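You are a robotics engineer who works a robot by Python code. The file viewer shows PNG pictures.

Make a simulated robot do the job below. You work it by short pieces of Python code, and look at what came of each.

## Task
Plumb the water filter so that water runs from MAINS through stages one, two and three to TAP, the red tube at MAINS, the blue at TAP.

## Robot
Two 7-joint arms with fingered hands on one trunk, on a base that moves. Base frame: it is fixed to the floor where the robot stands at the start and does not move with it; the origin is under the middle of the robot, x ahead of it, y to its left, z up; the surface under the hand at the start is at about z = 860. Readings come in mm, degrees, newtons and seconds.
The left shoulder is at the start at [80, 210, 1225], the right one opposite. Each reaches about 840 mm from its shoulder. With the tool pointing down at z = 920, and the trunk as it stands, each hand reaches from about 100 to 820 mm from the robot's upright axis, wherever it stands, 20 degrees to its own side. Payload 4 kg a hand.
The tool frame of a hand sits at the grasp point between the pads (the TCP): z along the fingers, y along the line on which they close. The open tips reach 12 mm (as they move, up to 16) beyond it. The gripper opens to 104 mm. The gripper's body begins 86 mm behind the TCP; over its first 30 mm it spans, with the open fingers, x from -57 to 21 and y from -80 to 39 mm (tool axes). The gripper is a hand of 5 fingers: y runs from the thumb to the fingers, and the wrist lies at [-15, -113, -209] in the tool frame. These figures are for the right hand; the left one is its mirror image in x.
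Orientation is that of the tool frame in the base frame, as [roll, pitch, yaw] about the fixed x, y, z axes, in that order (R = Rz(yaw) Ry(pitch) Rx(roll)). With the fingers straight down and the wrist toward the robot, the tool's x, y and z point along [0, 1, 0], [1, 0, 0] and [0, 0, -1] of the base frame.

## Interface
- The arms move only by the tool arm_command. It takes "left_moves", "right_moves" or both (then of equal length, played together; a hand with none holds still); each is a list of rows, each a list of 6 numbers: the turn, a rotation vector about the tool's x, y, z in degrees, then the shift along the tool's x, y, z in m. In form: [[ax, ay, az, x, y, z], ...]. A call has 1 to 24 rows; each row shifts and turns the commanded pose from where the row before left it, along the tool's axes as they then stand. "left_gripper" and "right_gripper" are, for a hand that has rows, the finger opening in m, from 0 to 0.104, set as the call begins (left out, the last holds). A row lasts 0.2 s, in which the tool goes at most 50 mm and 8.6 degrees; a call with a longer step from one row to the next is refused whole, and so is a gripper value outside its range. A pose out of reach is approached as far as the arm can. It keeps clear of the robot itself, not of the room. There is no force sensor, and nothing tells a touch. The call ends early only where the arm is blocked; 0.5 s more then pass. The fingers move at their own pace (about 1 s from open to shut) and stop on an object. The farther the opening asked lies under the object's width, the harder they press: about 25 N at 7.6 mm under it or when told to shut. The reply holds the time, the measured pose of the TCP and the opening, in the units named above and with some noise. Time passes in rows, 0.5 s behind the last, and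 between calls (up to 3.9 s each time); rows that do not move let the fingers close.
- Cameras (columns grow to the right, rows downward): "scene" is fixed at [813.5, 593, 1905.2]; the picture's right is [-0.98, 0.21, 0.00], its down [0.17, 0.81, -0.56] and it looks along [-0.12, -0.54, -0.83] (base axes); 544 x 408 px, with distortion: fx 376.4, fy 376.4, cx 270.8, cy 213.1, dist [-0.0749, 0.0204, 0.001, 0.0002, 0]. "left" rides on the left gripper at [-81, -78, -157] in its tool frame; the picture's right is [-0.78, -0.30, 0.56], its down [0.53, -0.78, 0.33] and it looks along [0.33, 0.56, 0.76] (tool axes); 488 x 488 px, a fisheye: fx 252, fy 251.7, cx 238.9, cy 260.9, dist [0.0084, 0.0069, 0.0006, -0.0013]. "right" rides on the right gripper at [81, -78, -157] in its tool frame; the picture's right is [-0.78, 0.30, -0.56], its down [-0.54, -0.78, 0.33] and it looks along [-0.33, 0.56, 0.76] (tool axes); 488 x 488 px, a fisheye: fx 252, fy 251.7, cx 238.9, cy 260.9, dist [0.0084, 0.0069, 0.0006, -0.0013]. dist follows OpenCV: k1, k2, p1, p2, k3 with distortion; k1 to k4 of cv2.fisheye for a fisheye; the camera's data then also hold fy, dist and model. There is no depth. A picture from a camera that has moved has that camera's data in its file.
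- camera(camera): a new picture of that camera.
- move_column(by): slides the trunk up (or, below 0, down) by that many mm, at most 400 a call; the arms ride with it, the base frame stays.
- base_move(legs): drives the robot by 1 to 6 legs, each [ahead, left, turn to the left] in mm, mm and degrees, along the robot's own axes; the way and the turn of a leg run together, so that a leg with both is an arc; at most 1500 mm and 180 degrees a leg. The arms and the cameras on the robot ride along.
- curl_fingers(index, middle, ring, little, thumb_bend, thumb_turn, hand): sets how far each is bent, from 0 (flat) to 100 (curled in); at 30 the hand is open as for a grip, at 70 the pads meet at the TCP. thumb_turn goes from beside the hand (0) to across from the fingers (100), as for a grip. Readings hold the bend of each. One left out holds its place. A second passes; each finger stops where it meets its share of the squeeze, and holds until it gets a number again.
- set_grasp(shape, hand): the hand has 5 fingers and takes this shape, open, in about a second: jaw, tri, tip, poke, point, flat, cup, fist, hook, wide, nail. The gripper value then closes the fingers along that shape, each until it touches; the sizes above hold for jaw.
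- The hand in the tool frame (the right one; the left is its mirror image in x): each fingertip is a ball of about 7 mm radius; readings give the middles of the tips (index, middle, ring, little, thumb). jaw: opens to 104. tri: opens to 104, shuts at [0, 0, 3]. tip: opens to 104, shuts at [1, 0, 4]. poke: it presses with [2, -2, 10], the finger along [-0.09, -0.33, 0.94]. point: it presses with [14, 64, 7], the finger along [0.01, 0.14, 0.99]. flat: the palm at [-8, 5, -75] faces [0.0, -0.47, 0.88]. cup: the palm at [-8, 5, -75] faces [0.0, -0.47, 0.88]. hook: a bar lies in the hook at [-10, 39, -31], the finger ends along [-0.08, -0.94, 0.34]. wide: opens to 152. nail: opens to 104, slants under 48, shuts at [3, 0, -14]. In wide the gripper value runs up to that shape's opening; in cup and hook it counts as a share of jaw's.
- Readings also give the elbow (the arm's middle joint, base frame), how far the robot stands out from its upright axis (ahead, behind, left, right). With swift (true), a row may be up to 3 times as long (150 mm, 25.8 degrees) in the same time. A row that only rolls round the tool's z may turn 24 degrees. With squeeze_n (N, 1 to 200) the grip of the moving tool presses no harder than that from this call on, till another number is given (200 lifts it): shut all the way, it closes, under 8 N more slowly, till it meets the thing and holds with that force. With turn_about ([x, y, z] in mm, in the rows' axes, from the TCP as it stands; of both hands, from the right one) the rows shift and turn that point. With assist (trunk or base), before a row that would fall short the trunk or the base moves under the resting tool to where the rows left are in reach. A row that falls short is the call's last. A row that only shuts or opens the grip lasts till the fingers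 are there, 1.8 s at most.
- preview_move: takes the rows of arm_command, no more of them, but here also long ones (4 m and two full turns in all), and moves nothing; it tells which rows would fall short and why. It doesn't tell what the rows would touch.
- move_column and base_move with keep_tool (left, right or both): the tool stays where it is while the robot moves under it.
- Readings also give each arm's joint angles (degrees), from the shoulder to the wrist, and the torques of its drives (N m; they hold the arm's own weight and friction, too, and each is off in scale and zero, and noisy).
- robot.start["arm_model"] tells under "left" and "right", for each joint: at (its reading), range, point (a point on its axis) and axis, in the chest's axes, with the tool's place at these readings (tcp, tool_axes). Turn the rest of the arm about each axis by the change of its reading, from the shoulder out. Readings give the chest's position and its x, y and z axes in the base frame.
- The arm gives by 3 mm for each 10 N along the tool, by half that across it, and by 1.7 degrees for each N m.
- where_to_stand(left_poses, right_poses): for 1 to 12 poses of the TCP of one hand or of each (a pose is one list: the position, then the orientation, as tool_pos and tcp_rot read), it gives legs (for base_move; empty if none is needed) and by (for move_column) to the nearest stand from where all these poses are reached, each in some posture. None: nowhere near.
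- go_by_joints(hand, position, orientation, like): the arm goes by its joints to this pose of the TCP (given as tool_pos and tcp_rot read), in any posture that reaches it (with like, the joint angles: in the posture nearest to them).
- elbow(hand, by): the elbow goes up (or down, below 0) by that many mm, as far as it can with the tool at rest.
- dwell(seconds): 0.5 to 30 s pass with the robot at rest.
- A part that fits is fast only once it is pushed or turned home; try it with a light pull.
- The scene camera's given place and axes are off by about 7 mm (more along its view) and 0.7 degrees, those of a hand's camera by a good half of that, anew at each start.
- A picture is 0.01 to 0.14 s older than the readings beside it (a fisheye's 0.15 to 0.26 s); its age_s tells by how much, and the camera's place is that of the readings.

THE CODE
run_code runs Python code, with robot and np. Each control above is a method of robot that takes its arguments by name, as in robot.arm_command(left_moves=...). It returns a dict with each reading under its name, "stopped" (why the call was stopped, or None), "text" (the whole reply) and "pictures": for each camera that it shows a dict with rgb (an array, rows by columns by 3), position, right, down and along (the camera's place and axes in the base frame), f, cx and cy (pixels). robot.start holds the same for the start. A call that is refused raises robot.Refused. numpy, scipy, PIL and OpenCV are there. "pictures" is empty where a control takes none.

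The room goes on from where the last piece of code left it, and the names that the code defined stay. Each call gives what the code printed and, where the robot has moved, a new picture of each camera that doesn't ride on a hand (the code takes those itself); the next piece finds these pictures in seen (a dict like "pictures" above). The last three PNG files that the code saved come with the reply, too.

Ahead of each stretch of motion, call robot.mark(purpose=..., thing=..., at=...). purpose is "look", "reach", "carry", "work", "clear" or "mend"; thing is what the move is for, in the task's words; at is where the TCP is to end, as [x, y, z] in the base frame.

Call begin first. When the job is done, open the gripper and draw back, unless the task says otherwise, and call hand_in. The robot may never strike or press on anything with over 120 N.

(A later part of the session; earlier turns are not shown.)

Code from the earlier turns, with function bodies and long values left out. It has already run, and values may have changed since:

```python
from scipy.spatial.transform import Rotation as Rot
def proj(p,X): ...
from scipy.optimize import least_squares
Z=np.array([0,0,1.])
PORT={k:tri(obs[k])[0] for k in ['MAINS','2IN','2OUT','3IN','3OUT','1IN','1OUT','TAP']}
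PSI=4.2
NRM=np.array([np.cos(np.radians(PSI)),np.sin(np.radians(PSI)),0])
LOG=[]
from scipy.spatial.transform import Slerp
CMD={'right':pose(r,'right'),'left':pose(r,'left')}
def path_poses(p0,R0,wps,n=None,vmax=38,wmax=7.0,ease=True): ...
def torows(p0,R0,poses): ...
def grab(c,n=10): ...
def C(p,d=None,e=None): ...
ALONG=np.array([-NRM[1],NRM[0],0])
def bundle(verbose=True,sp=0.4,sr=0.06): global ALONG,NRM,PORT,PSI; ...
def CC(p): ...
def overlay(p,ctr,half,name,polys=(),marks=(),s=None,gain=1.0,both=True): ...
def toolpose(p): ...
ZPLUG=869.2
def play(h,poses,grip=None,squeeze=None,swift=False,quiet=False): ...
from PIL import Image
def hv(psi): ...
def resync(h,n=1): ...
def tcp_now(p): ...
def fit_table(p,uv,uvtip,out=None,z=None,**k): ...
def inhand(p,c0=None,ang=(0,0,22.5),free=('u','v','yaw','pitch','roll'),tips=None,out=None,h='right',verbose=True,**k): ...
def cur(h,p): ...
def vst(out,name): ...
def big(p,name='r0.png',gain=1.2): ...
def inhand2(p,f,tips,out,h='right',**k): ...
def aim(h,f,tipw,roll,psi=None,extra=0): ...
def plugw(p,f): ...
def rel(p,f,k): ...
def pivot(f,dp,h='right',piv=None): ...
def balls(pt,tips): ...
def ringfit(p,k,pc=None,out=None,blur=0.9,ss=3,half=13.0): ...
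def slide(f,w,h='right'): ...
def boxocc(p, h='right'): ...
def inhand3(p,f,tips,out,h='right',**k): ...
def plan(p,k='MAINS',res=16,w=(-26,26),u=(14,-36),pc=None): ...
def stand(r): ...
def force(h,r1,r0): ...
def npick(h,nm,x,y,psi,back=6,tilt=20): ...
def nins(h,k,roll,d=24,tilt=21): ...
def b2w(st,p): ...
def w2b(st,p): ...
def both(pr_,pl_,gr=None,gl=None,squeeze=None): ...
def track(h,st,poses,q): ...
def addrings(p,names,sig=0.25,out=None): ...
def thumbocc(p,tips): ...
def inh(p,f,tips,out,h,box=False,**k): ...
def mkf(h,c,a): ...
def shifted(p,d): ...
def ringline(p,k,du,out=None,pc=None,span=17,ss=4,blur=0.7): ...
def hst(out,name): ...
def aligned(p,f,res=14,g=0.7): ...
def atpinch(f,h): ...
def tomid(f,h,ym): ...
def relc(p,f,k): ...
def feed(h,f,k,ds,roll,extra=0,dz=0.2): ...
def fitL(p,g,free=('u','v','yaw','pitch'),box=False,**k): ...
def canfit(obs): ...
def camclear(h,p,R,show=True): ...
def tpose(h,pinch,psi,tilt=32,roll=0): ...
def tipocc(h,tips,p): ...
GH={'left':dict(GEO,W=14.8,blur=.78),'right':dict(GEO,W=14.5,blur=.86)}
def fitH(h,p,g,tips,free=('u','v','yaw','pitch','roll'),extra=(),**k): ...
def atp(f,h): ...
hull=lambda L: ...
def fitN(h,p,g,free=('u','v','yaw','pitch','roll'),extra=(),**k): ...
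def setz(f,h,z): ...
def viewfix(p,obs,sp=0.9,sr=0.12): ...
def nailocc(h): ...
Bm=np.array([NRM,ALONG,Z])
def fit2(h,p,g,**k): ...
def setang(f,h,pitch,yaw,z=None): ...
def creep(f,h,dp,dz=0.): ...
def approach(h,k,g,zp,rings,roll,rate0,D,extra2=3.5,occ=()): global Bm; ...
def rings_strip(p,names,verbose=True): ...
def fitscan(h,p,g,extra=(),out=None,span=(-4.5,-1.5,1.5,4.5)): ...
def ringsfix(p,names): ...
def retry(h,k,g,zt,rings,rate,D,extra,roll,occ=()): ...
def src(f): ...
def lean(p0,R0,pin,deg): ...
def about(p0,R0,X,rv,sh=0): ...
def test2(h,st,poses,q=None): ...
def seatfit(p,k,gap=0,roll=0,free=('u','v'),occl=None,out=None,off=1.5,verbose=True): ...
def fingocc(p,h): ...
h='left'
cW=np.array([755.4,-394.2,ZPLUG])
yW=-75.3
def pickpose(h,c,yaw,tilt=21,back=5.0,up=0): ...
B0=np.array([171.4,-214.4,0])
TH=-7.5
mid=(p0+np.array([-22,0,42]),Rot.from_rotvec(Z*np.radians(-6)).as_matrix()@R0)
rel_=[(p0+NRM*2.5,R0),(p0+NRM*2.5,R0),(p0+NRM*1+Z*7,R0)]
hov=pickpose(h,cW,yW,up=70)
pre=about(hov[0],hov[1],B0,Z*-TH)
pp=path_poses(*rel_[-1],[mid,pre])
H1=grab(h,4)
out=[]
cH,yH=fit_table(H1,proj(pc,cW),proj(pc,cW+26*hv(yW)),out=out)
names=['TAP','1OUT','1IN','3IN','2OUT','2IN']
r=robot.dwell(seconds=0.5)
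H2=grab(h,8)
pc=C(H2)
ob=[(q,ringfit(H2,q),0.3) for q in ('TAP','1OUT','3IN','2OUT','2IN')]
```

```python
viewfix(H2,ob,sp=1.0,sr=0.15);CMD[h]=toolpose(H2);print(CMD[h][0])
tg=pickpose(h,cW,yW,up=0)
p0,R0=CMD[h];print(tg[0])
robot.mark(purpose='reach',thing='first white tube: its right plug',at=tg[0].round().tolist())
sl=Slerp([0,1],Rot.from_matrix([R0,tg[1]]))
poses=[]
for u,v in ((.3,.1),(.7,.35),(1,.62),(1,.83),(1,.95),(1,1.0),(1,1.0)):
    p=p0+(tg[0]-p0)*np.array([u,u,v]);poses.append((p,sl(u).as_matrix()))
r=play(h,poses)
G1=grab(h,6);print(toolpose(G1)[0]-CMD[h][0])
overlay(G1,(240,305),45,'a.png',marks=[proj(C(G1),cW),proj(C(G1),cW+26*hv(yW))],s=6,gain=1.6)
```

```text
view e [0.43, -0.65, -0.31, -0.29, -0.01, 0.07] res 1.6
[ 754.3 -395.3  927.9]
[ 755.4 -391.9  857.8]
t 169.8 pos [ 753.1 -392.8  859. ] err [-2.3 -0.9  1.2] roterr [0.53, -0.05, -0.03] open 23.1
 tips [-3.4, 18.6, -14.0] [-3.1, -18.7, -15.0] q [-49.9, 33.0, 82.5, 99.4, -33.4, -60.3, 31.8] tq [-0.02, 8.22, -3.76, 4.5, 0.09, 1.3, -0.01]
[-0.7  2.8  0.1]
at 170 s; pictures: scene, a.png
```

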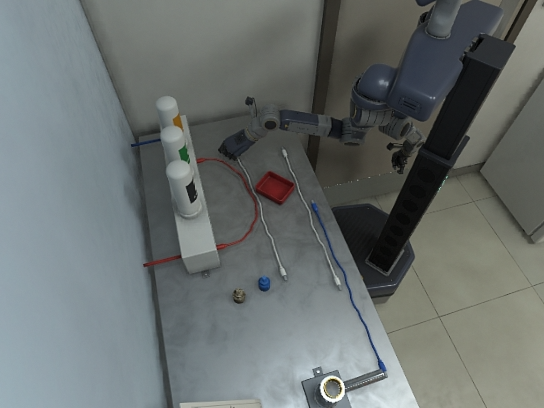

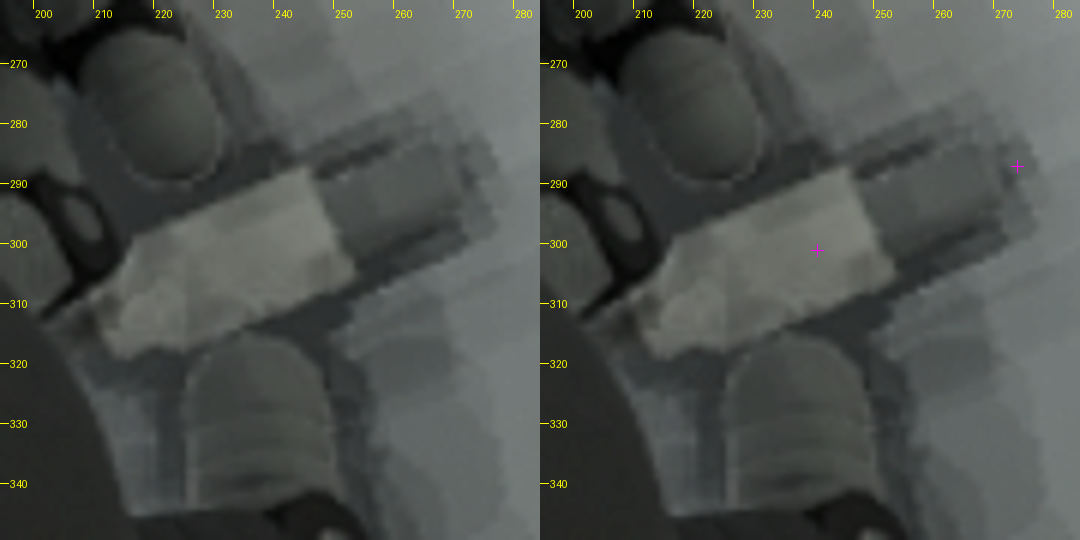

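```python
out=[]
obG=[(q,ringfit(G1,q),0.3) for q in ('TAP','1OUT')]
viewfix(G1,obG,sp=1.0,sr=0.15);t,R=toolpose(G1);print('tool',t,'cmd',CMD[h][0])
cG,yG=fit_table(G1,(236,302),(270,289),out=out,occl=fingocc(G1,h));print(cG,yG)
ct=R.T@(cG-t);print('plug in tool',ct,'pinch',atpinch(mkf(h,ct,R.T@hv(yG)),h),mkf(h,ct,R.T@hv(yG))[2])
Image.fromarray(out[0]).save('a.png');big(G1,'b.png')
```

```text
ring TAP px [-2.1, 0.95] mm (in,left,up) [0.13, 2.12, -0.61] view [0.85, -0.19, -0.49]
 ring 1OUT px [-2.37, 1.08] mm (in,left,up) [-0.48, 2.42, -0.04] view [0.85, 0.16, -0.49]
 view e [0.56, -1.83, 0.05, -0.07, -0.03, -0.07] res 0.5
tool [ 755.4 -391.3  857.9] cmd [ 755.4 -391.9  857.8]
 fit {'u': (-0.5, 0.07), 'v': (0.24, 0.06), 'yaw': (-73.36, 0.23)} rms 3.58 it 9 c [ 755.7 -392.4  869.2]
[ 755.7 -392.4  869.2] -73.3565440245753
plug in tool [ -5.1  -0.  -10.1] pinch [ -2.8  -0.1 -11. ] {'yaw': np.float64(2.179689320593282), 'pitch': np.float64(-20.55693813561382), 'roll': 22.5}
at 170 s; pictures: a.png, b.png
```

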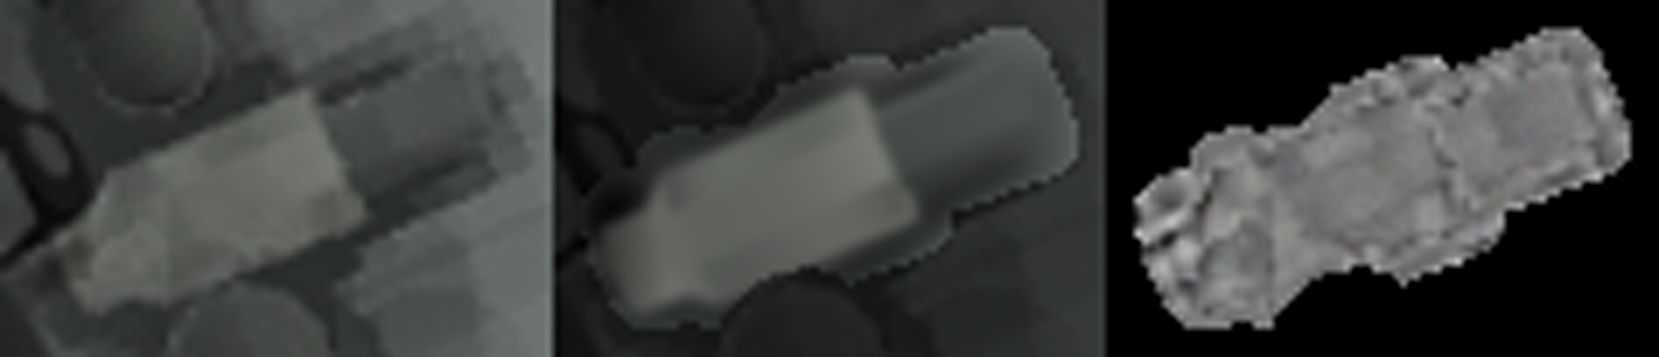

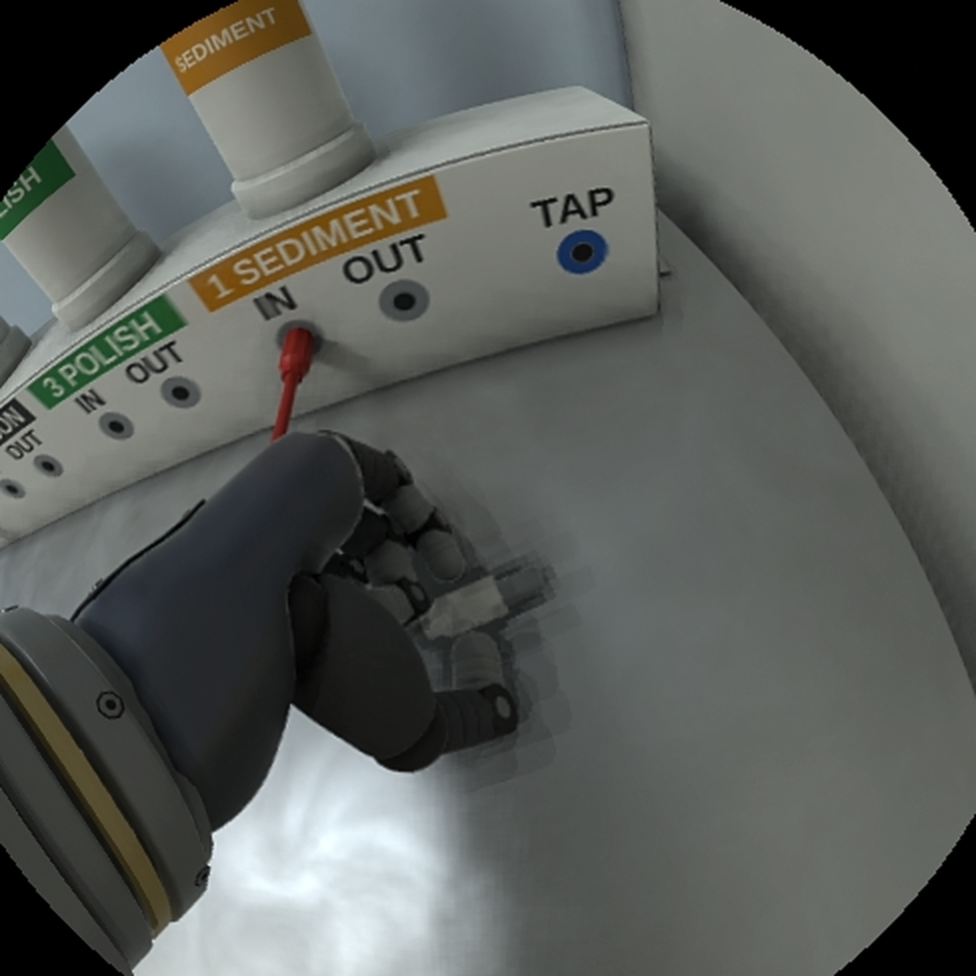

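```python
p0,R0=CMD[h]
p1=p0-2.2*hv(yW)-1.7*Z;R1=Rot.from_rotvec(Z*np.radians(1.0)).as_matrix()@R0
r=play(h,[(p1,R1)]*4,grip=0,squeeze=5)
G2=grab(h,6);out=[]
ob2=[(q,ringfit(G2,q),0.3) for q in ('TAP','1OUT','3OUT','3IN')]
viewfix(G2,ob2,sp=0.9,sr=0.15);t,R=toolpose(G2);print('tool',t,'cmd',CMD[h][0])
g=fit2(h,G2,mkf(h,R.T@(cG-t),R.T@hv(yG+0)),out=out,free=('u','v','yaw','roll'))
zt=min(np.arange(-16,-6,.1),key=lambda z:abs((t+R@setz(g,h,z)[0])[2]-ZPLUG));g=setz(g,h,zt);print('zt',zt,'c',g[0],'pinch',atpinch(g,h),g[2])
Image.fromarray(out[0]).save('a.png')
```

```text
t 171.1 pos [ 754.2 -391.8  857.1] err [-0.7 -2.   1. ] roterr [0.48, 0.14, -0.0] open 10.8
 tips [-3.0, 12.6, -14.4] [-3.0, -14.3, -14.8] q [-50.6, 32.9, 83.1, 99.5, -34.4, -60.0, 33.2] tq [0.07, 7.95, -4.28, 4.14, -0.02, 1.25, 0.0]
 ring TAP px [-0.88, 0.42] mm (in,left,up) [0.04, 0.89, -0.28] view [0.85, -0.19, -0.49]
 ring 1OUT px [-1.25, 0.4] mm (in,left,up) [-0.17, 1.22, 0.09] view [0.86, 0.16, -0.49]
 ring 3OUT px [-1.33, -0.47] mm (in,left,up) [-0.03, 0.95, 1.33] view [0.71, 0.58, -0.4]
 ring 3IN px [-1.73, 0.36] mm (in,left,up) [-0.99, 1.57, 1.28] view [0.63, 0.69, -0.36]
 view e [0.66, -0.3, -0.29, -0.24, -0.01, -0.06] res 2.2
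tool [ 754.6 -389.4  856. ] cmd [ 754.9 -389.8  856.1]
 fit {'u': (-0.01, 0.06), 'v': (0.28, 0.08), 'yaw': (2.69, 0.29), 'roll': (5.42, 0.99)} rms 3.93 it 5 c [ -8.4  -0.3 -10.6]
zt -13.00000000000001 c [ -8.5  -0.4 -10.8] pinch [ -2.8  -0.7 -13. ] {'u': np.float64(-0.0069553943194789435), 'v': np.float64(0.2788762026173942), 'w': 0, 'yaw': np.float64(2.6892097652765004), 'pitch': np.float64(-20.59642631643788), 'roll': np.float64(5.416347183635339), 'W': 14.8, 'Lb': 22.0, 'Ls': 15.0, 'Ds': 9.0, 'Lc': 8.5, 'Dc': 10.0, 'Lt': 3.0, 'blur': 0.78, 'cost': 15.478672336316551}
at 171 s; pictures: scene, a.png
```

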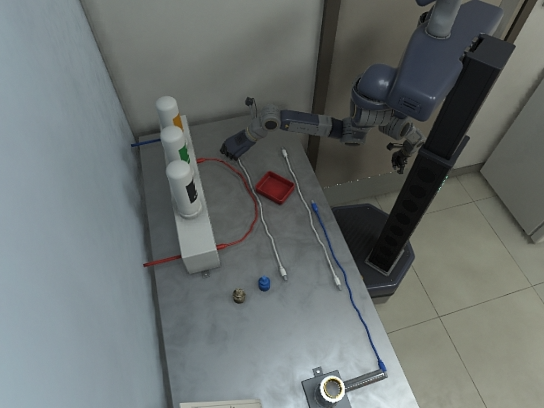

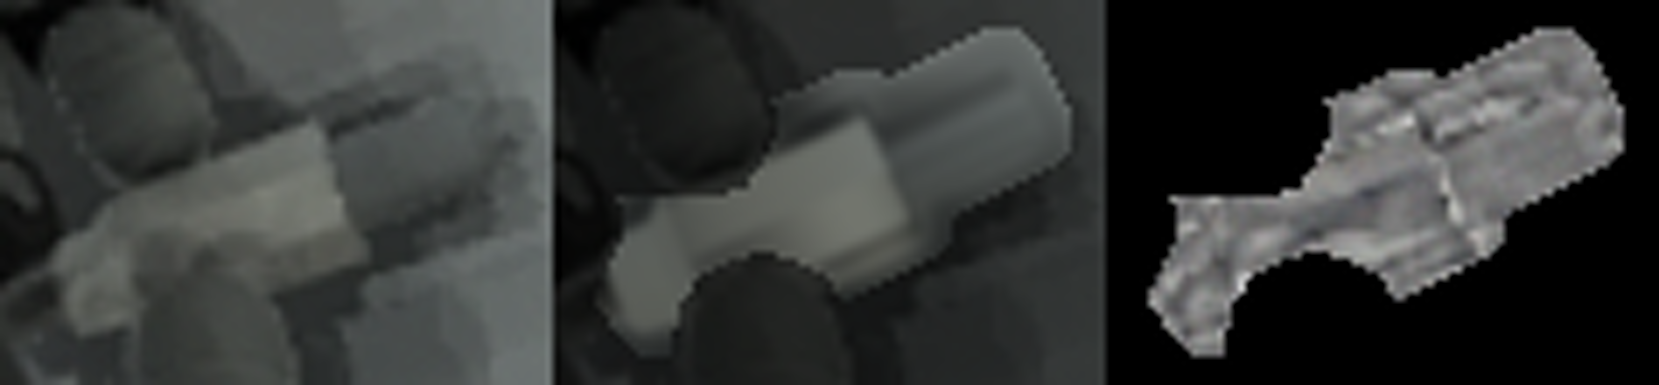

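```python
G3=grab(h,6);out=[];rr=robot.camera(camera=h);print(rr.get('t'),rr.get('left_opening'),rr.get('left_fingertips'))
ob2=[(q,ringfit(G3,q),0.3) for q in ('TAP','1OUT','3OUT','3IN')]
viewfix(G3,ob2,sp=0.9,sr=0.15);t,R=toolpose(G3);print('tool',t,'cmd',CMD[h][0])
g=fit2(h,G3,g,out=out,free=('u','v','yaw','roll'))
zt=min(np.arange(-16,-6,.1),key=lambda z:abs((t+R@setz(g,h,z)[0])[2]-ZPLUG));g=setz(g,h,zt);print('zt',zt,'c',g[0],'pinch',atpinch(g,h))
gs=fitscan(h,G3,g,out=out)
vst(out,'a.png')
```

```text
None None None
 ring TAP px [-0.88, 0.42] mm (in,left,up) [0.04, 0.88, -0.29] view [0.85, -0.19, -0.49]
 ring 1OUT px [-1.24, 0.4] mm (in,left,up) [-0.17, 1.22, 0.09] view [0.86, 0.16, -0.49]
 ring 3OUT px [-1.33, -0.47] mm (in,left,up) [-0.03, 0.96, 1.33] view [0.71, 0.58, -0.4]
 ring 3IN px [-1.72, 0.36] mm (in,left,up) [-0.99, 1.57, 1.28] view [0.63, 0.69, -0.36]
 view e [0.66, -0.3, -0.29, -0.24, -0.01, -0.06] res 2.2
tool [ 754.6 -389.4  856. ] cmd [ 754.9 -389.8  856.1]
 fit {'u': (0.01, 0.06), 'v': (0.22, 0.06), 'yaw': (-1.9, 0.26), 'roll': (-16.81, 0.55)} rms 3.31 it 5 c [ -8.1  -1.5 -10.4]
zt -13.00000000000001 c [ -8.4  -1.8 -10.9] pinch [ -2.8  -1.6 -13. ]
 scan [[-23.6, 11.9], [-20.6, 11.4], [-17.6, 11.3], [-14.6, 12.0]] pitch -19.1 yaw -2.6 at pinch [ -2.8  -1.7 -13.1]
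at 171 s; pictures: a.png
```

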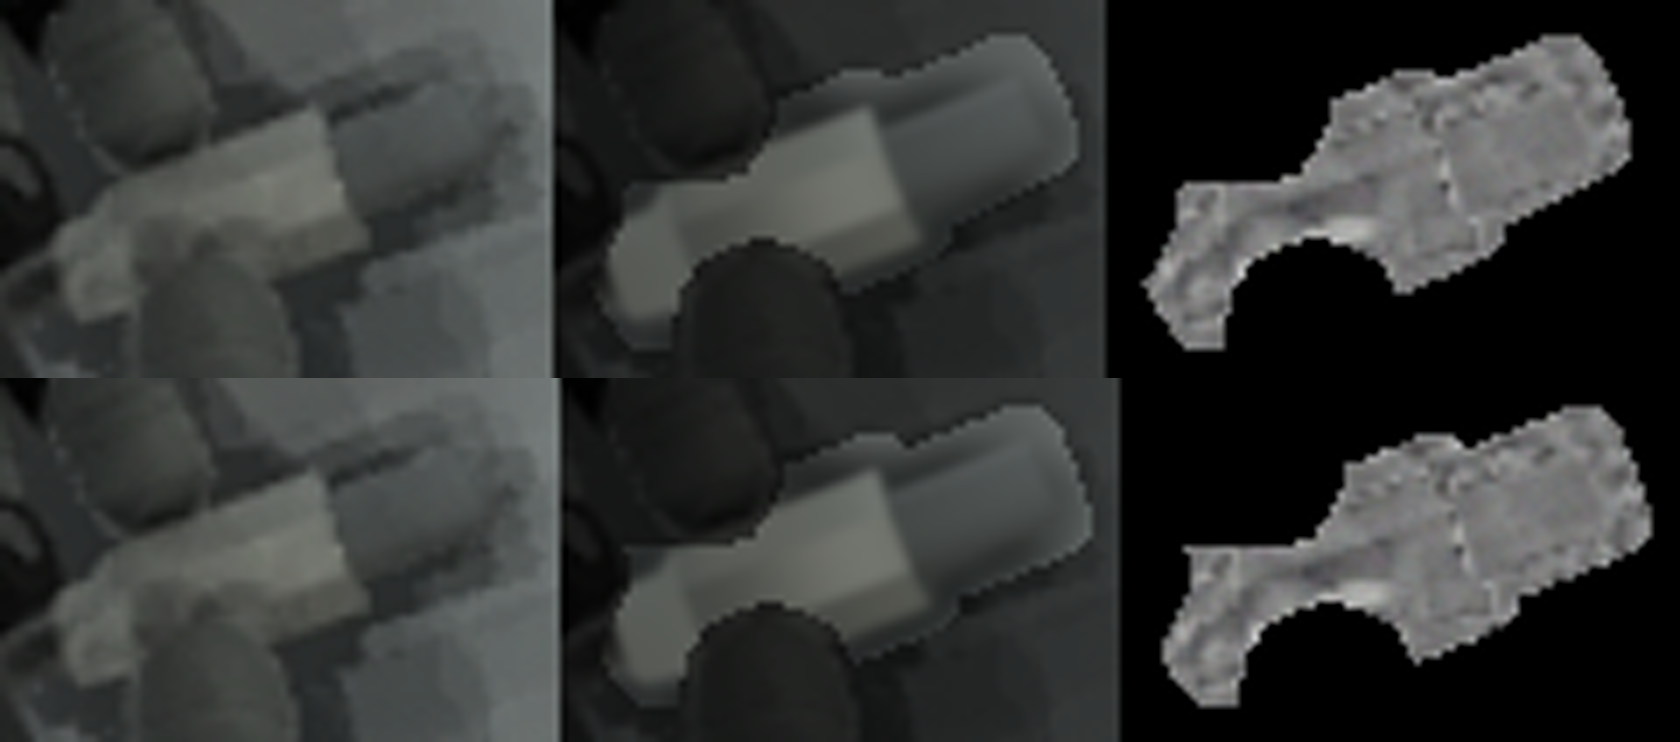

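```python
SEAT={'1IN':dict(X=PORT['1IN']+NRM*(1.5-11)+NRM*0.3+ALONG*0.3,roll=-1.5)}
def seatobs(p,k,out=None,occl=()):
    pc=C(p);X=SEAT[k]['X'];F0=X+11*NRM
    face=proj(pc,np.array([F0+NRM*a+ALONG*b+Z*zz for a,b,zz in ((1.0,-30,9),(1.0,30,9),(1,30,70),(60,30,70),(60,-30,70),(1,-30,70))]))
    G=dict(GH[p['cam']],Ls=0.3);best=None
    for dv in (-1.8,0,1.8):
        o_=[];f=fitq(pc,X+ALONG*dv,(PSI,0,SEAT[k]['roll']),free=('u','v'),occl=[face]+list(occl),G=G,out=o_,nit=6,verbose=False)
        if best is None or f[2]['cost']<best[0][2]['cost']: best=(f,o_)
    c=best[0][0];o=pc['position'];c=o+(c-o)*(X[2]-o[2])/(c[2]-o[2]);d=Bm@(c-X)
    if out is not None: out+=best[1]
    print('  seat',k,'(in,left)',d[:2].round(2).tolist(),'cost %.0f'%best[0][2]['cost'])
    return (X,proj(pc,c),0.3) if np.abs(d).max()<4 else None
def vfix(p,obs,e0,sp=0.7,sr=0.13):
    def res(e):
        pc=C(p,None,e);return np.concatenate([(proj(pc,X)-uv)/sg for X,uv,sg in obs]+[(e-np.r_[e0,0,0,0])/np.array([sp]*3+[sr]*3)])
    s=least_squares(res,np.r_[e0,0,0,0],loss='soft_l1');p['e']=s.x;print(' view e',s.x.round(2).tolist(),'prior',np.round(e0,2).tolist());return s.x
def feedin(h,k,g,zt,refs,rate,D,extra,roll,occ=(),wc=0.4,dz=-0.2):
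    out=D.setdefault('out',[])
    P1=grab(h,2);D['P1']=P1;r0=LOG[-1]
    a=fitscan(h,P1,g,extra=occ,out=out);zs=atpinch(a,h)[2]
    zf=(r0[h+'_fingertips'][0][2]+r0[h+'_fingertips'][4][2])/2+2.4
    zp=0.45*zt+0.35*zf+0.2*np.clip(zs,zt-2,zt+2.5);a=setz(a,h,zp);D['a']=a;print(' z: table %.1f fingers %.1f scan %.1f -> %.1f'%(zt,zf,zs,zp),'pinch',atpinch(a,h))
    robot.camera(camera=h)
    obs=[o for o in (seatobs(P1,q,out=out,occl=fingocc(P1,h)) for q in refs) if o is not None]
    dd=CMD[h][0]-toolpose(P1)[0];print(' cmd-picture',dd.round(1))
    vfix(P1,obs,wc*np.clip(dd,-3,3));relc(P1,a,k)
    if not(-34<a[2]['pitch']<5 and abs(a[2]['yaw'])<12 and r0[h+'_opening']>7): print('odd fit, stop');return False
    t,R=toolpose(P1);CMD[h]=(t,Slerp([0,1],Rot.from_matrix([R,CMD[h][1]]))(0.5).as_matrix());D['rfree']=r0
    bc=creep(a,h,rate*1.05,0.1);D['b']=bc
    poses=feed(h,bc,k,(-9,-3.6,0.2,2.9),roll,extra=extra,dz=dz)
    if camclear(h,poses[-1][0]+3.5*NRM,poses[-1][1])<3: print('camera too near, stop');return False
    robot.mark(purpose='work',thing=D['thing']+': feed the plug into '+k,at=(poses[-1][0]+3.5*NRM).round().tolist())
    r=play(h,poses)
    P3=grab(h,2);D['P3']=P3;D.pop('P4',None)
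    c=fit2(h,P3,bc,out=out,extra=[boxocc(P3)]+list(occ),free=('u','v','yaw'));D['c']=c
    slip=(a[0]-c[0])@a[1][:,0];F=force(h,r,D['rfree']);print(' slip %.1f'%slip,F)
    p0,R0=CMD[h]
    if slip>1.5 or F[0]>3.5: play(h,[(p0-5*NRM,R0)]);return False
    aw=Bm@R0@bc[1][:,0]
    r=play(h,[(p0+Bm.T@np.array([d,u*24*aw[1],u*24*aw[2]]),R0) for d,u in ((1.8,.5),(3.8,.9),(3.8,.9))])
    print(force(h,r,D['rfree']));D['P4']=grab(h,4)
    return True
k='1OUT';D=dict(thing='first white tube');g=setz(gs,h,-12.4);g=setang(g,h,-20.5,-2.0,-12.4)
gp=creep(g,h,4.5,0.3)
p0,R0=CMD[h];end=aim(h,gp,PORT[k]-18*NRM,2,extra=5)
lift=[(p0+Z*1,R0),(p0+Z*8,R0),(p0+Z*17,R0)]
mid=(np.array([792,-390,897.]),Slerp([0,1],Rot.from_matrix([R0,end[1]]))(0.58).as_matrix())
pp=path_poses(*lift[-1],[mid,end],n=11)
print(len(pp),[p.round().tolist() for p,R in pp]);print('tilt',np.degrees(np.arcsin(end[1][:,2]@NRM)))
pv=robot.preview_move(left_moves=torows(p0,R0,lift+pp+[(end[0]+22*NRM,end[1])]));print(pv['text'][:200])
if 'every row' in pv['text']:
    robot.mark(purpose='carry',thing='first white tube: its right plug to 1 OUT',at=end[0].round().tolist())
    r=play(h,lift+pp+[pp[-1]])
    ok=feedin(h,k,gp,-12.3,['1IN'],1.5,D,2.5,2);print(ok)
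    vst(D['out'],'a.png');hst([plan(D[q],k,res=10,u=(14,-56)) for q in ('P1','P3','P4') if q in D],'b.png')
```

```text
12 [[756.0, -390.0, 875.0], [759.0, -390.0, 880.0], [764.0, -390.0, 886.0], [770.0, -390.0, 890.0], [777.0, -390.0, 894.0], [785.0, -390.0, 896.0], [794.0, -390.0, 897.0], [804.0, -389.0, 897.0], [816.0, -387.0, 897.0], [830.0, -384.0, 896.0], [840.0, -382.0, 896.0], [846.0, -381.0, 896.0]]
tilt 20.999761827408914
every row is in reach
left fingertips at the last pose, as now bent (base frame): [[863.0, -367.0, 910.0], [841.0, -384.0, 942.0], [823.0, -390.0, 944.0], [811.0, -392.0, 945.0], [866.0, -393.0, 912.0
t 174.7 pos [ 844.3 -380.8  896. ] err [-1.4 -0.2  0.3] roterr [0.11, 0.04, -0.27] open 9.2
 tips [-2.9, 12.4, -13.0] [-3.0, -14.3, -14.8] q [-14.1, 66.4, 67.8, 43.4, -97.9, -89.9, 128.5] tq [0.34, 18.61, -4.78, 2.59, -0.97, -0.03, 0.11]
 scan [[-17.5, 29.0], [-14.5, 26.5], [-11.5, 26.2], [-8.5, 30.5]] pitch -13.4 yaw -4.7 at pinch [ -2.8  -2.4 -11.2]
 z: table -12.3 fingers -11.5 scan -11.2 -> -11.8 pinch [ -2.8  -2.6 -11.8]
  seat 1IN (in,left) [0.24, 1.49] cost 78
 cmd-picture [ 1.3 -2.1 -0.3]
 view e [0.1, -1.08, -0.28, -0.04, 0.04, 0.03] prior [0.5, -0.85, -0.1]
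  tip rel port (in,left,up) [-19.04, -1.76, 1.15] yaw -2.6 pitch 7.5
camera (in,left,up of 1IN) [  24. -122.  161.] clear 54.7
t 178.5 pos [ 864.1 -379.   896.9] err [-0.3 -1.1 -0.1] roterr [0.37, -0.05, 0.22] open 9.3
 tips [-2.8, 10.3, -13.5] [-3.0, -14.3, -14.8] q [-2.6, 72.3, 67.8, 26.7, -98.2, -95.3, 131.7] tq [0.21, 19.52, -3.6, 2.25, -0.94, -0.07, 0.15]
 fit {'u': (0.02, 0.06), 'v': (-0.01, 0.05), 'yaw': (-4.29, 0.18)} rms 5.47 it 5 c [ -9.1  -3.4 -10.2]
 slip -0.4 [-0.4 -0.5  0.3]
t 179.6 pos [ 867.4 -379.1  898.1] err [-0.8 -1.5  0.1] roterr [0.26, 0.03, -0.0] open 9.9
 tips [-2.8, 10.3, -13.5] [-1.8, -15.1, -14.5] q [-1.4, 72.8, 67.5, 24.8, -98.2, -95.3, 132.2] tq [1.08, 20.84, -3.69, 2.44, -1.35, 0.4, 0.27]
[ 2.  -0.6  1.2]
True
at 180 s; pictures: scene, a.png, b.png
```

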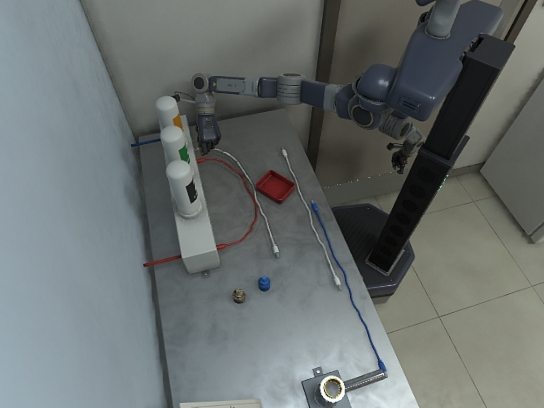

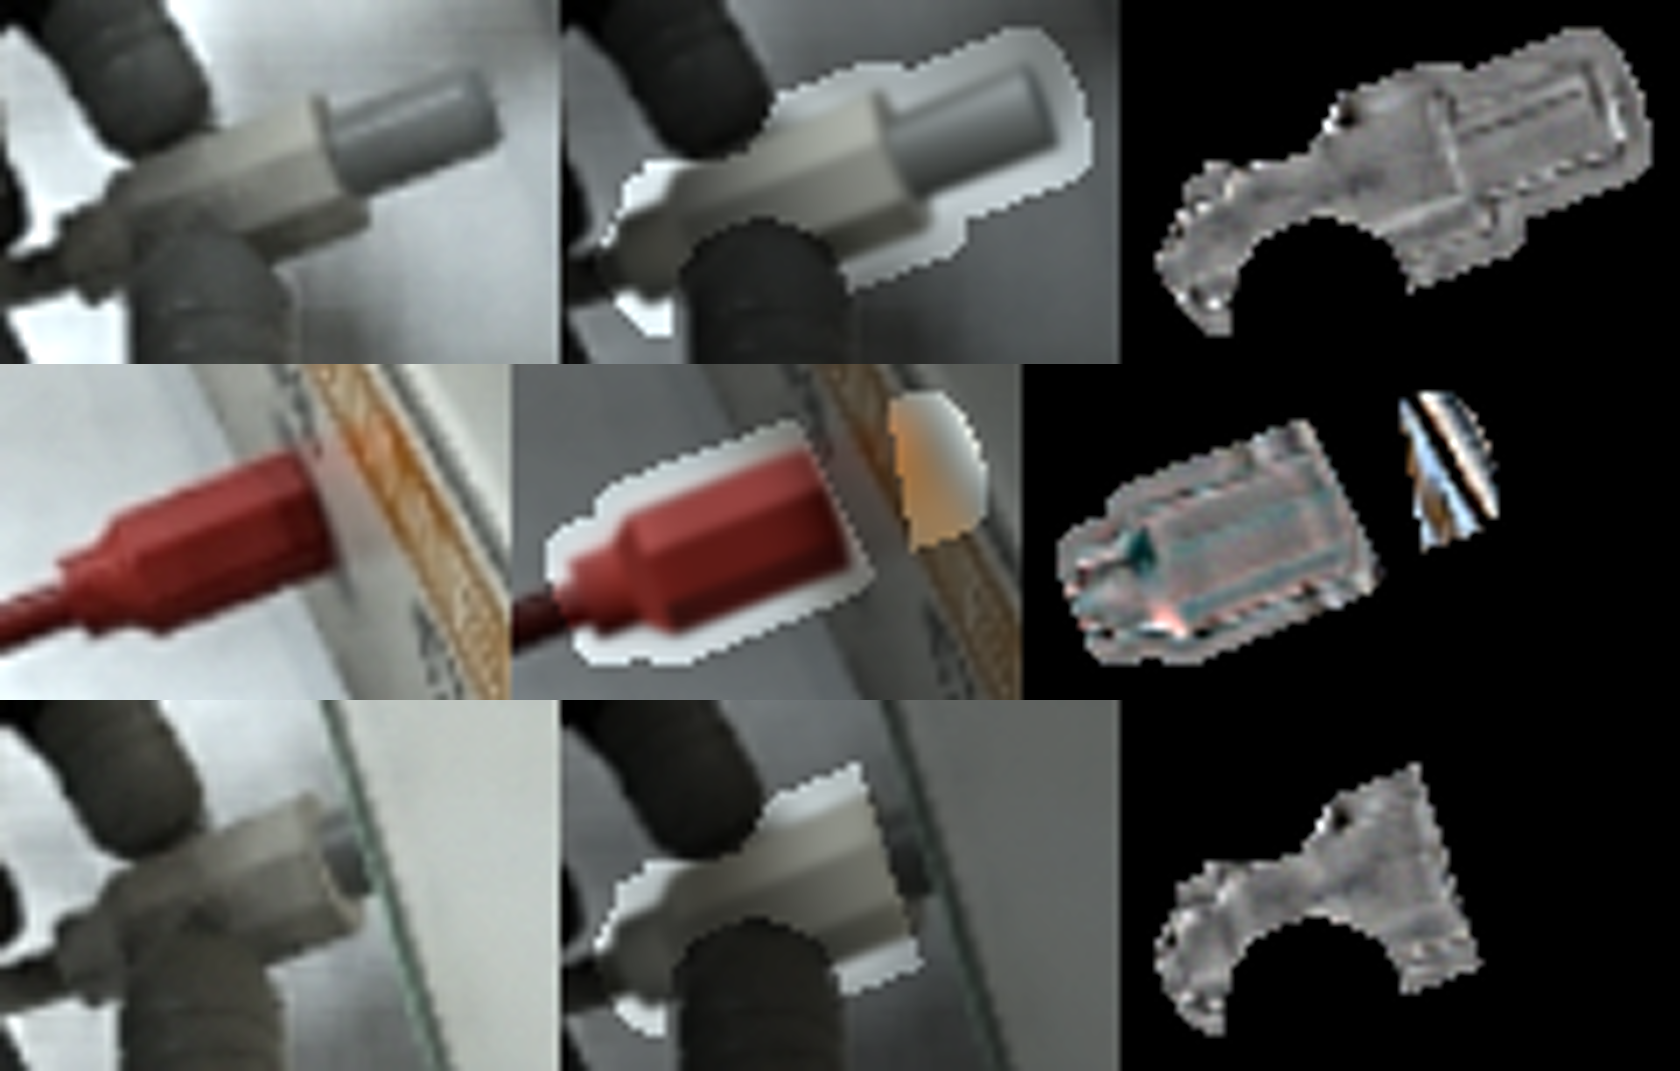

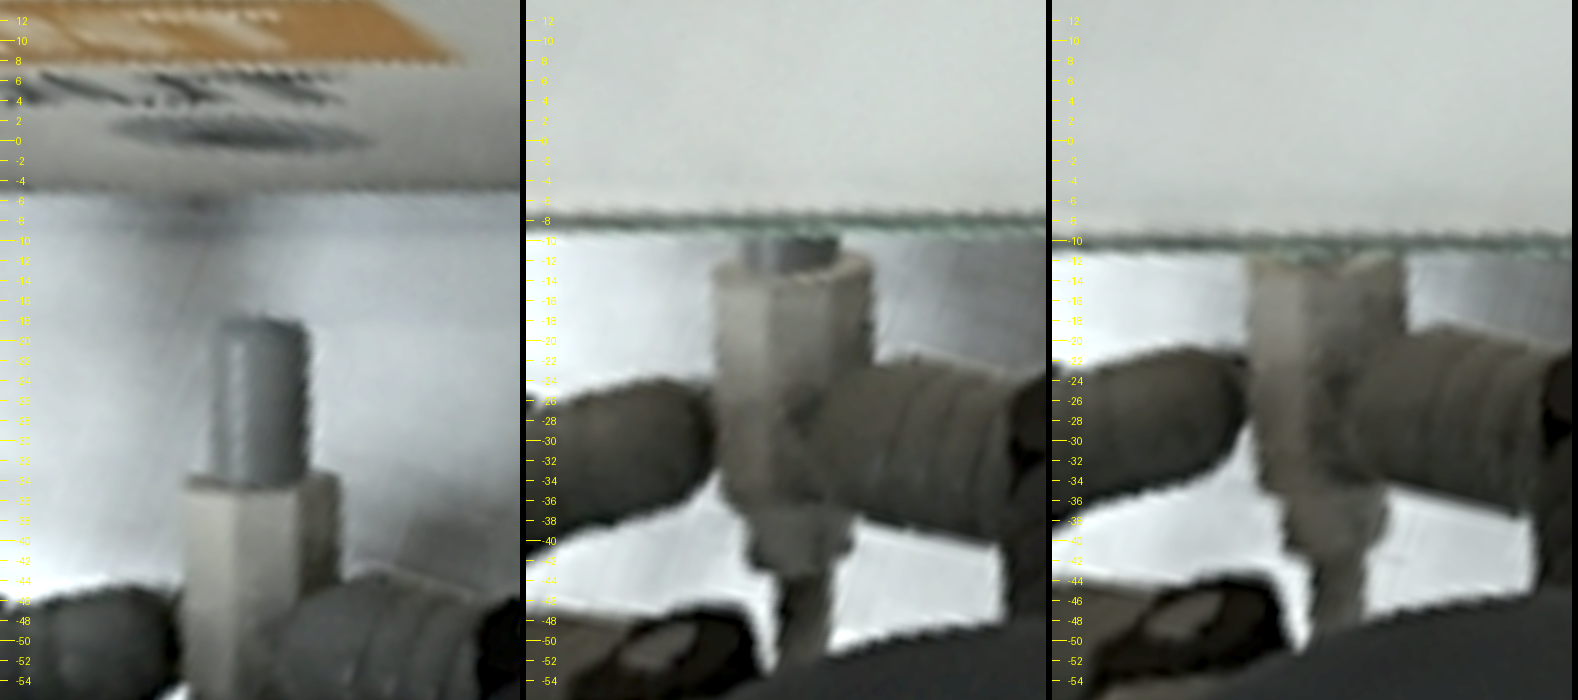

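```python
p0,R0=CMD[h];pin=atpinch(D['c'],h);tl=np.degrees(np.arcsin(R0[:,2]@NRM));print(tl,Bm@(p0+R0@pin-PORT[k]))
robot.mark(purpose='work',thing='first white tube: push the plug home in 1 OUT',at=(p0+10*NRM).round().tolist())
dl=25-tl
poses=[lean(p0+NRM*d+Z*0.7*u,R0,pin,dl*u) for d,u in ((0.2,.3),(0.6,.7),(1.2,1),(1.2,1))]
r=play(h,poses)
P5=grab(h,3);print(force(h,r,D['rfree']));out=[]
c5=fitscan(h,P5,creep(D['c'],h,-dl,0),extra=[boxocc(P5)],out=out,span=(-6,-3,0,3,6));relc(P5,setz(c5,h,-11.5),k)
hst([plan(P5,k,res=14,u=(14,-48))],'b.png');vst(out,'a.png')
```

```text
14.328656670627852 [-25.3  -0.3  -0.9]
t 180.6 pos [ 870.6 -379.8  899.6] err [-1.  -2.5  0.7] roterr [0.2, 0.05, -0.03] open 9.9
 tips [-3.2, 11.1, -13.6] [-3.5, -13.8, -15.2] q [-9.6, 68.2, 67.4, 36.7, -100.4, -88.3, 135.2] tq [0.36, 18.93, -5.56, 2.13, -1.33, 0.76, 0.19]
[ 3.2 -1.3  0.1]
 scan [[-29.9, 46.8], [-26.9, 45.5], [-23.9, 41.6], [-20.9, 41.6], [-17.9, 40.8]] pitch -17.3 yaw -4.7 at pinch [ -2.8  -3.3 -10.7]
  tip rel port (in,left,up) [4.73, -0.98, 3.43] yaw -0.1 pitch 7.7
at 181 s; pictures: scene, b.png, a.png
```

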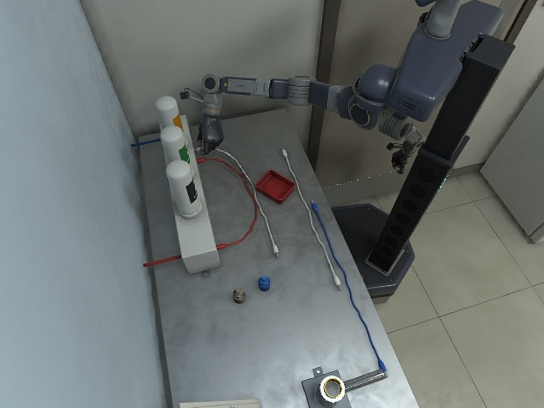

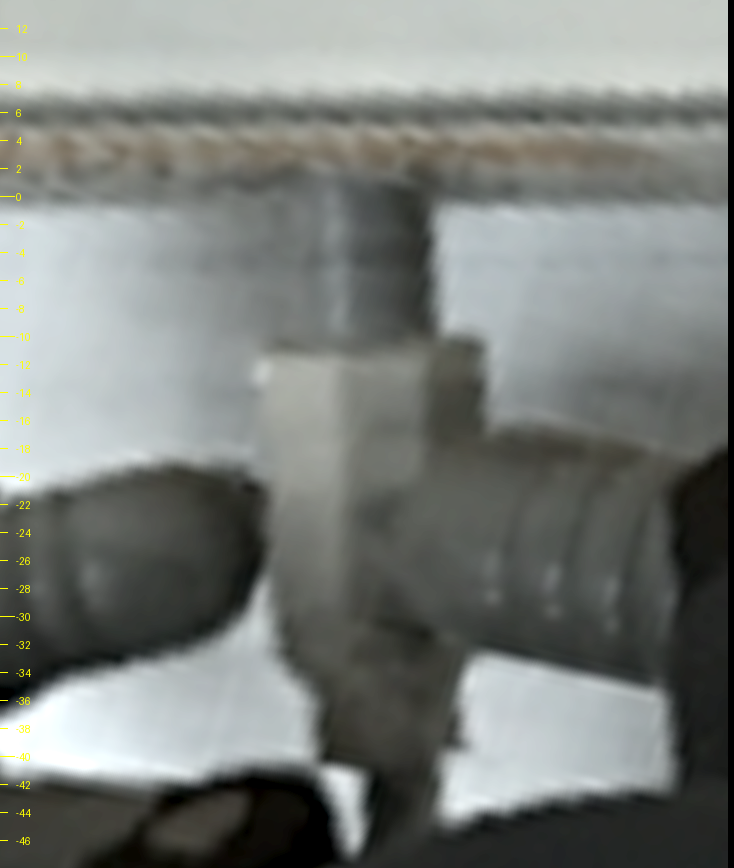

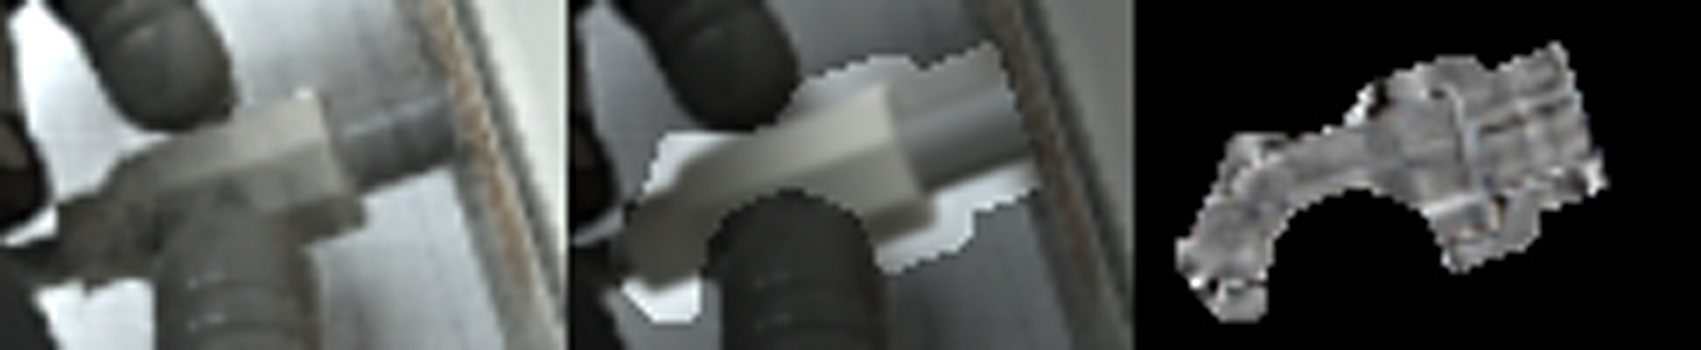

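```python
p0,R0=CMD[h]
W_=[(0,.3,.8),(.5,.5,1.5),(2,.5,1.5),(4.5,.5,1.5),(7,.5,1.5),(8.5,.5,1.5),(8.5,.5,1.5)]
r=play(h,[(p0+Bm.T@np.array(w),R0) for w in W_],grip=0,squeeze=20)
P7=grab(h,3);print(force(h,r,D['rfree']))
hst([plan(P7,k,res=14,u=(14,-48))],'b.png')
```

```text
t 182.1 pos [ 876.3 -379.5  901.6] err [-3.7 -3.3  1.2] roterr [0.16, 0.24, -0.03] open 9.0
 tips [-3.6, 10.7, -14.0] [-1.5, -14.2, -13.6] q [-8.0, 68.9, 66.9, 34.6, -100.5, -88.5, 135.5] tq [1.22, 20.58, -6.21, 2.86, -1.71, 2.14, 0.19]
[ 9.  -2.8  0.1]
at 182 s; pictures: scene, b.png
```

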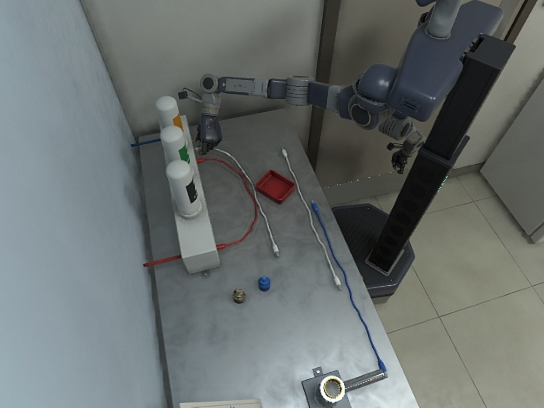

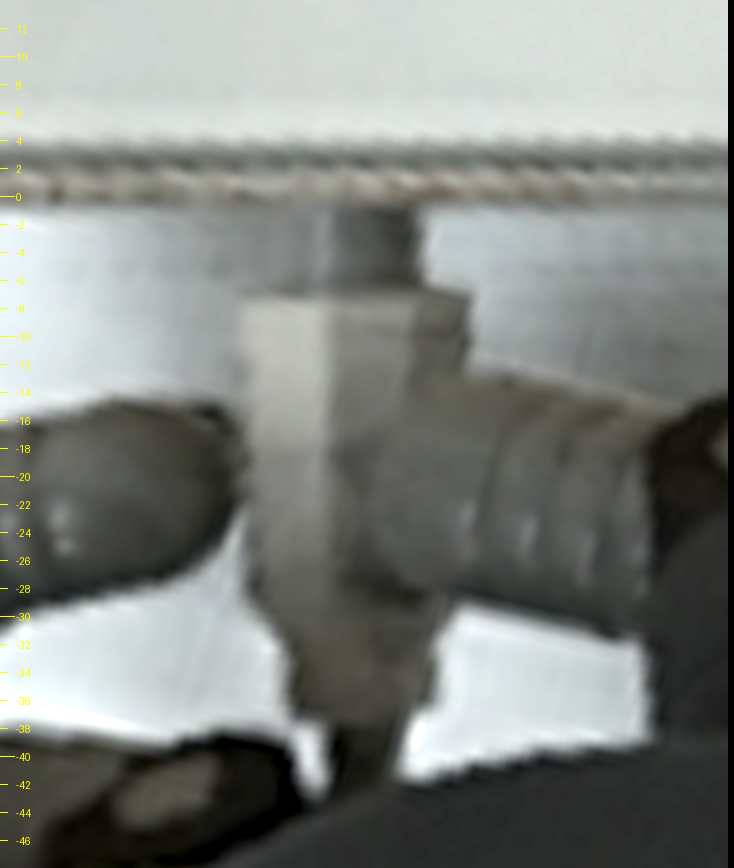

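```python
p0,R0=CMD[h]
r=play(h,[lean(p0+NRM*d,R0,pin,a) for d,a in ((2,.5),(5,1.2),(8,1.8),(10.5,2),(11.5,2),(11.5,2))])
P8=grab(h,3);print(force(h,r,D['rfree']))
hst([plan(P8,k,res=14,u=(14,-48))],'b.png')
```

```text
t 183.4 pos [ 887.5 -378.   901.8] err [-4.4 -2.8  1.3] roterr [0.3, 0.06, -0.07] open 9.1
 tips [-2.9, 11.9, -12.5] [-0.7, -14.6, -14.4] q [-6.5, 68.9, 65.7, 32.1, -100.8, -87.3, 137.9] tq [1.54, 20.73, -6.37, 3.46, -2.12, 3.21, 0.3]
[14.1 -3.6 -0.7]
at 183 s; pictures: scene, b.png
```

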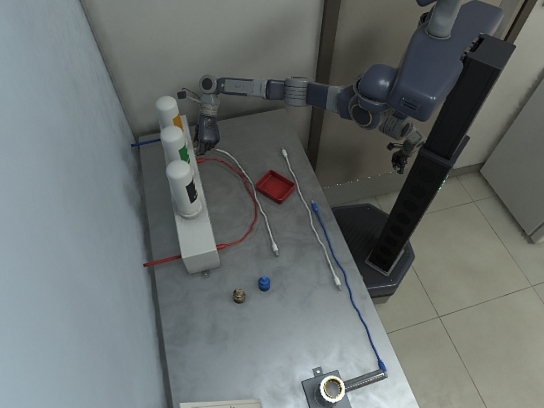

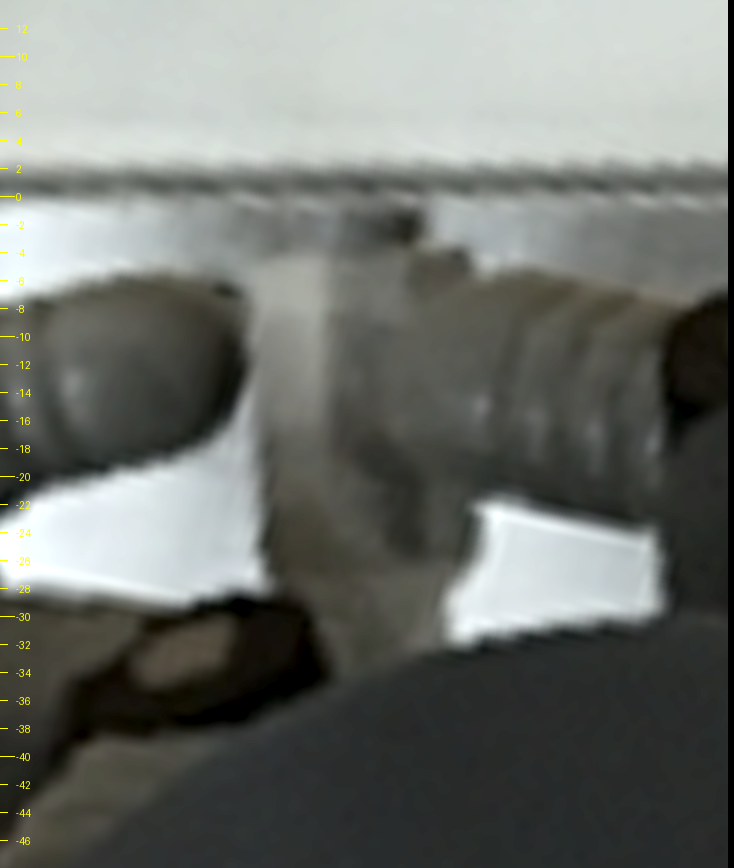

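```python
def regrip(h,k,back,D,down=3.5,side=-0.7,op=20):
    p0,R0=CMD[h]
    robot.mark(purpose='work',thing=D['thing']+': grip behind the plug body to push it home in '+k,at=(p0-back*NRM-down*Z).round().tolist())
    W_=[(-3,0,0),(-5,0,0)]+[(-5-(back-5)*u,side*u,-down*u) for u in (.3,.65,.92,1,1)]
    r=play(h,[(p0+Bm.T@np.array(w),R0) for w in W_],grip=op);D['rfree2']=r
    D['Q1']=grab(h,4);return r
def home(h,k,push,D,pull=11.5,adj=(0,0,0)):
    p0,R0=CMD[h];p0=p0+Bm.T@np.array(adj)
    robot.mark(purpose='work',thing=D['thing']+': push the plug home in '+k,at=(p0+push*NRM).round().tolist())
    r=play(h,[(p0+NRM*d,R0) for d in (0,0,0,0,1.5,push*.35,push*.65,push*.9,push,push)],grip=0,squeeze=14)
    D['Q2']=grab(h,4);F=force(h,r,D['rfree2']);print('push',F);return F
def pulltest(h,k,D,pull=11.5):
    p0,R0=CMD[h]
    robot.mark(purpose='work',thing=D['thing']+': light pull test at '+k,at=(p0-pull*NRM).round().tolist())
    r=play(h,[(p0-NRM*pull*u,R0) for u in (.35,.7,.95,1,1)]);D['Q3']=grab(h,4);print('pull',force(h,r,D['rfree2']))
regrip(h,k,26,D)
hst([plan(D['Q1'],k,res=14,u=(14,-48))],'b.png');big(D['Q1'],'a.png')
```

```text
t 185.3 pos [ 868.  -377.7  897.2] err [2.  0.3 0.2] roterr [0.32, -0.04, 0.13] open 20.2
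 tips [-2.5, 16.8, -13.8] [-1.7, -17.8, -15.6] q [-11.8, 66.4, 66.3, 39.8, -99.4, -87.5, 135.9] tq [0.26, 19.27, -4.34, 1.96, -1.07, -0.01, 0.14]
at 185 s; pictures: scene, b.png, a.png
```

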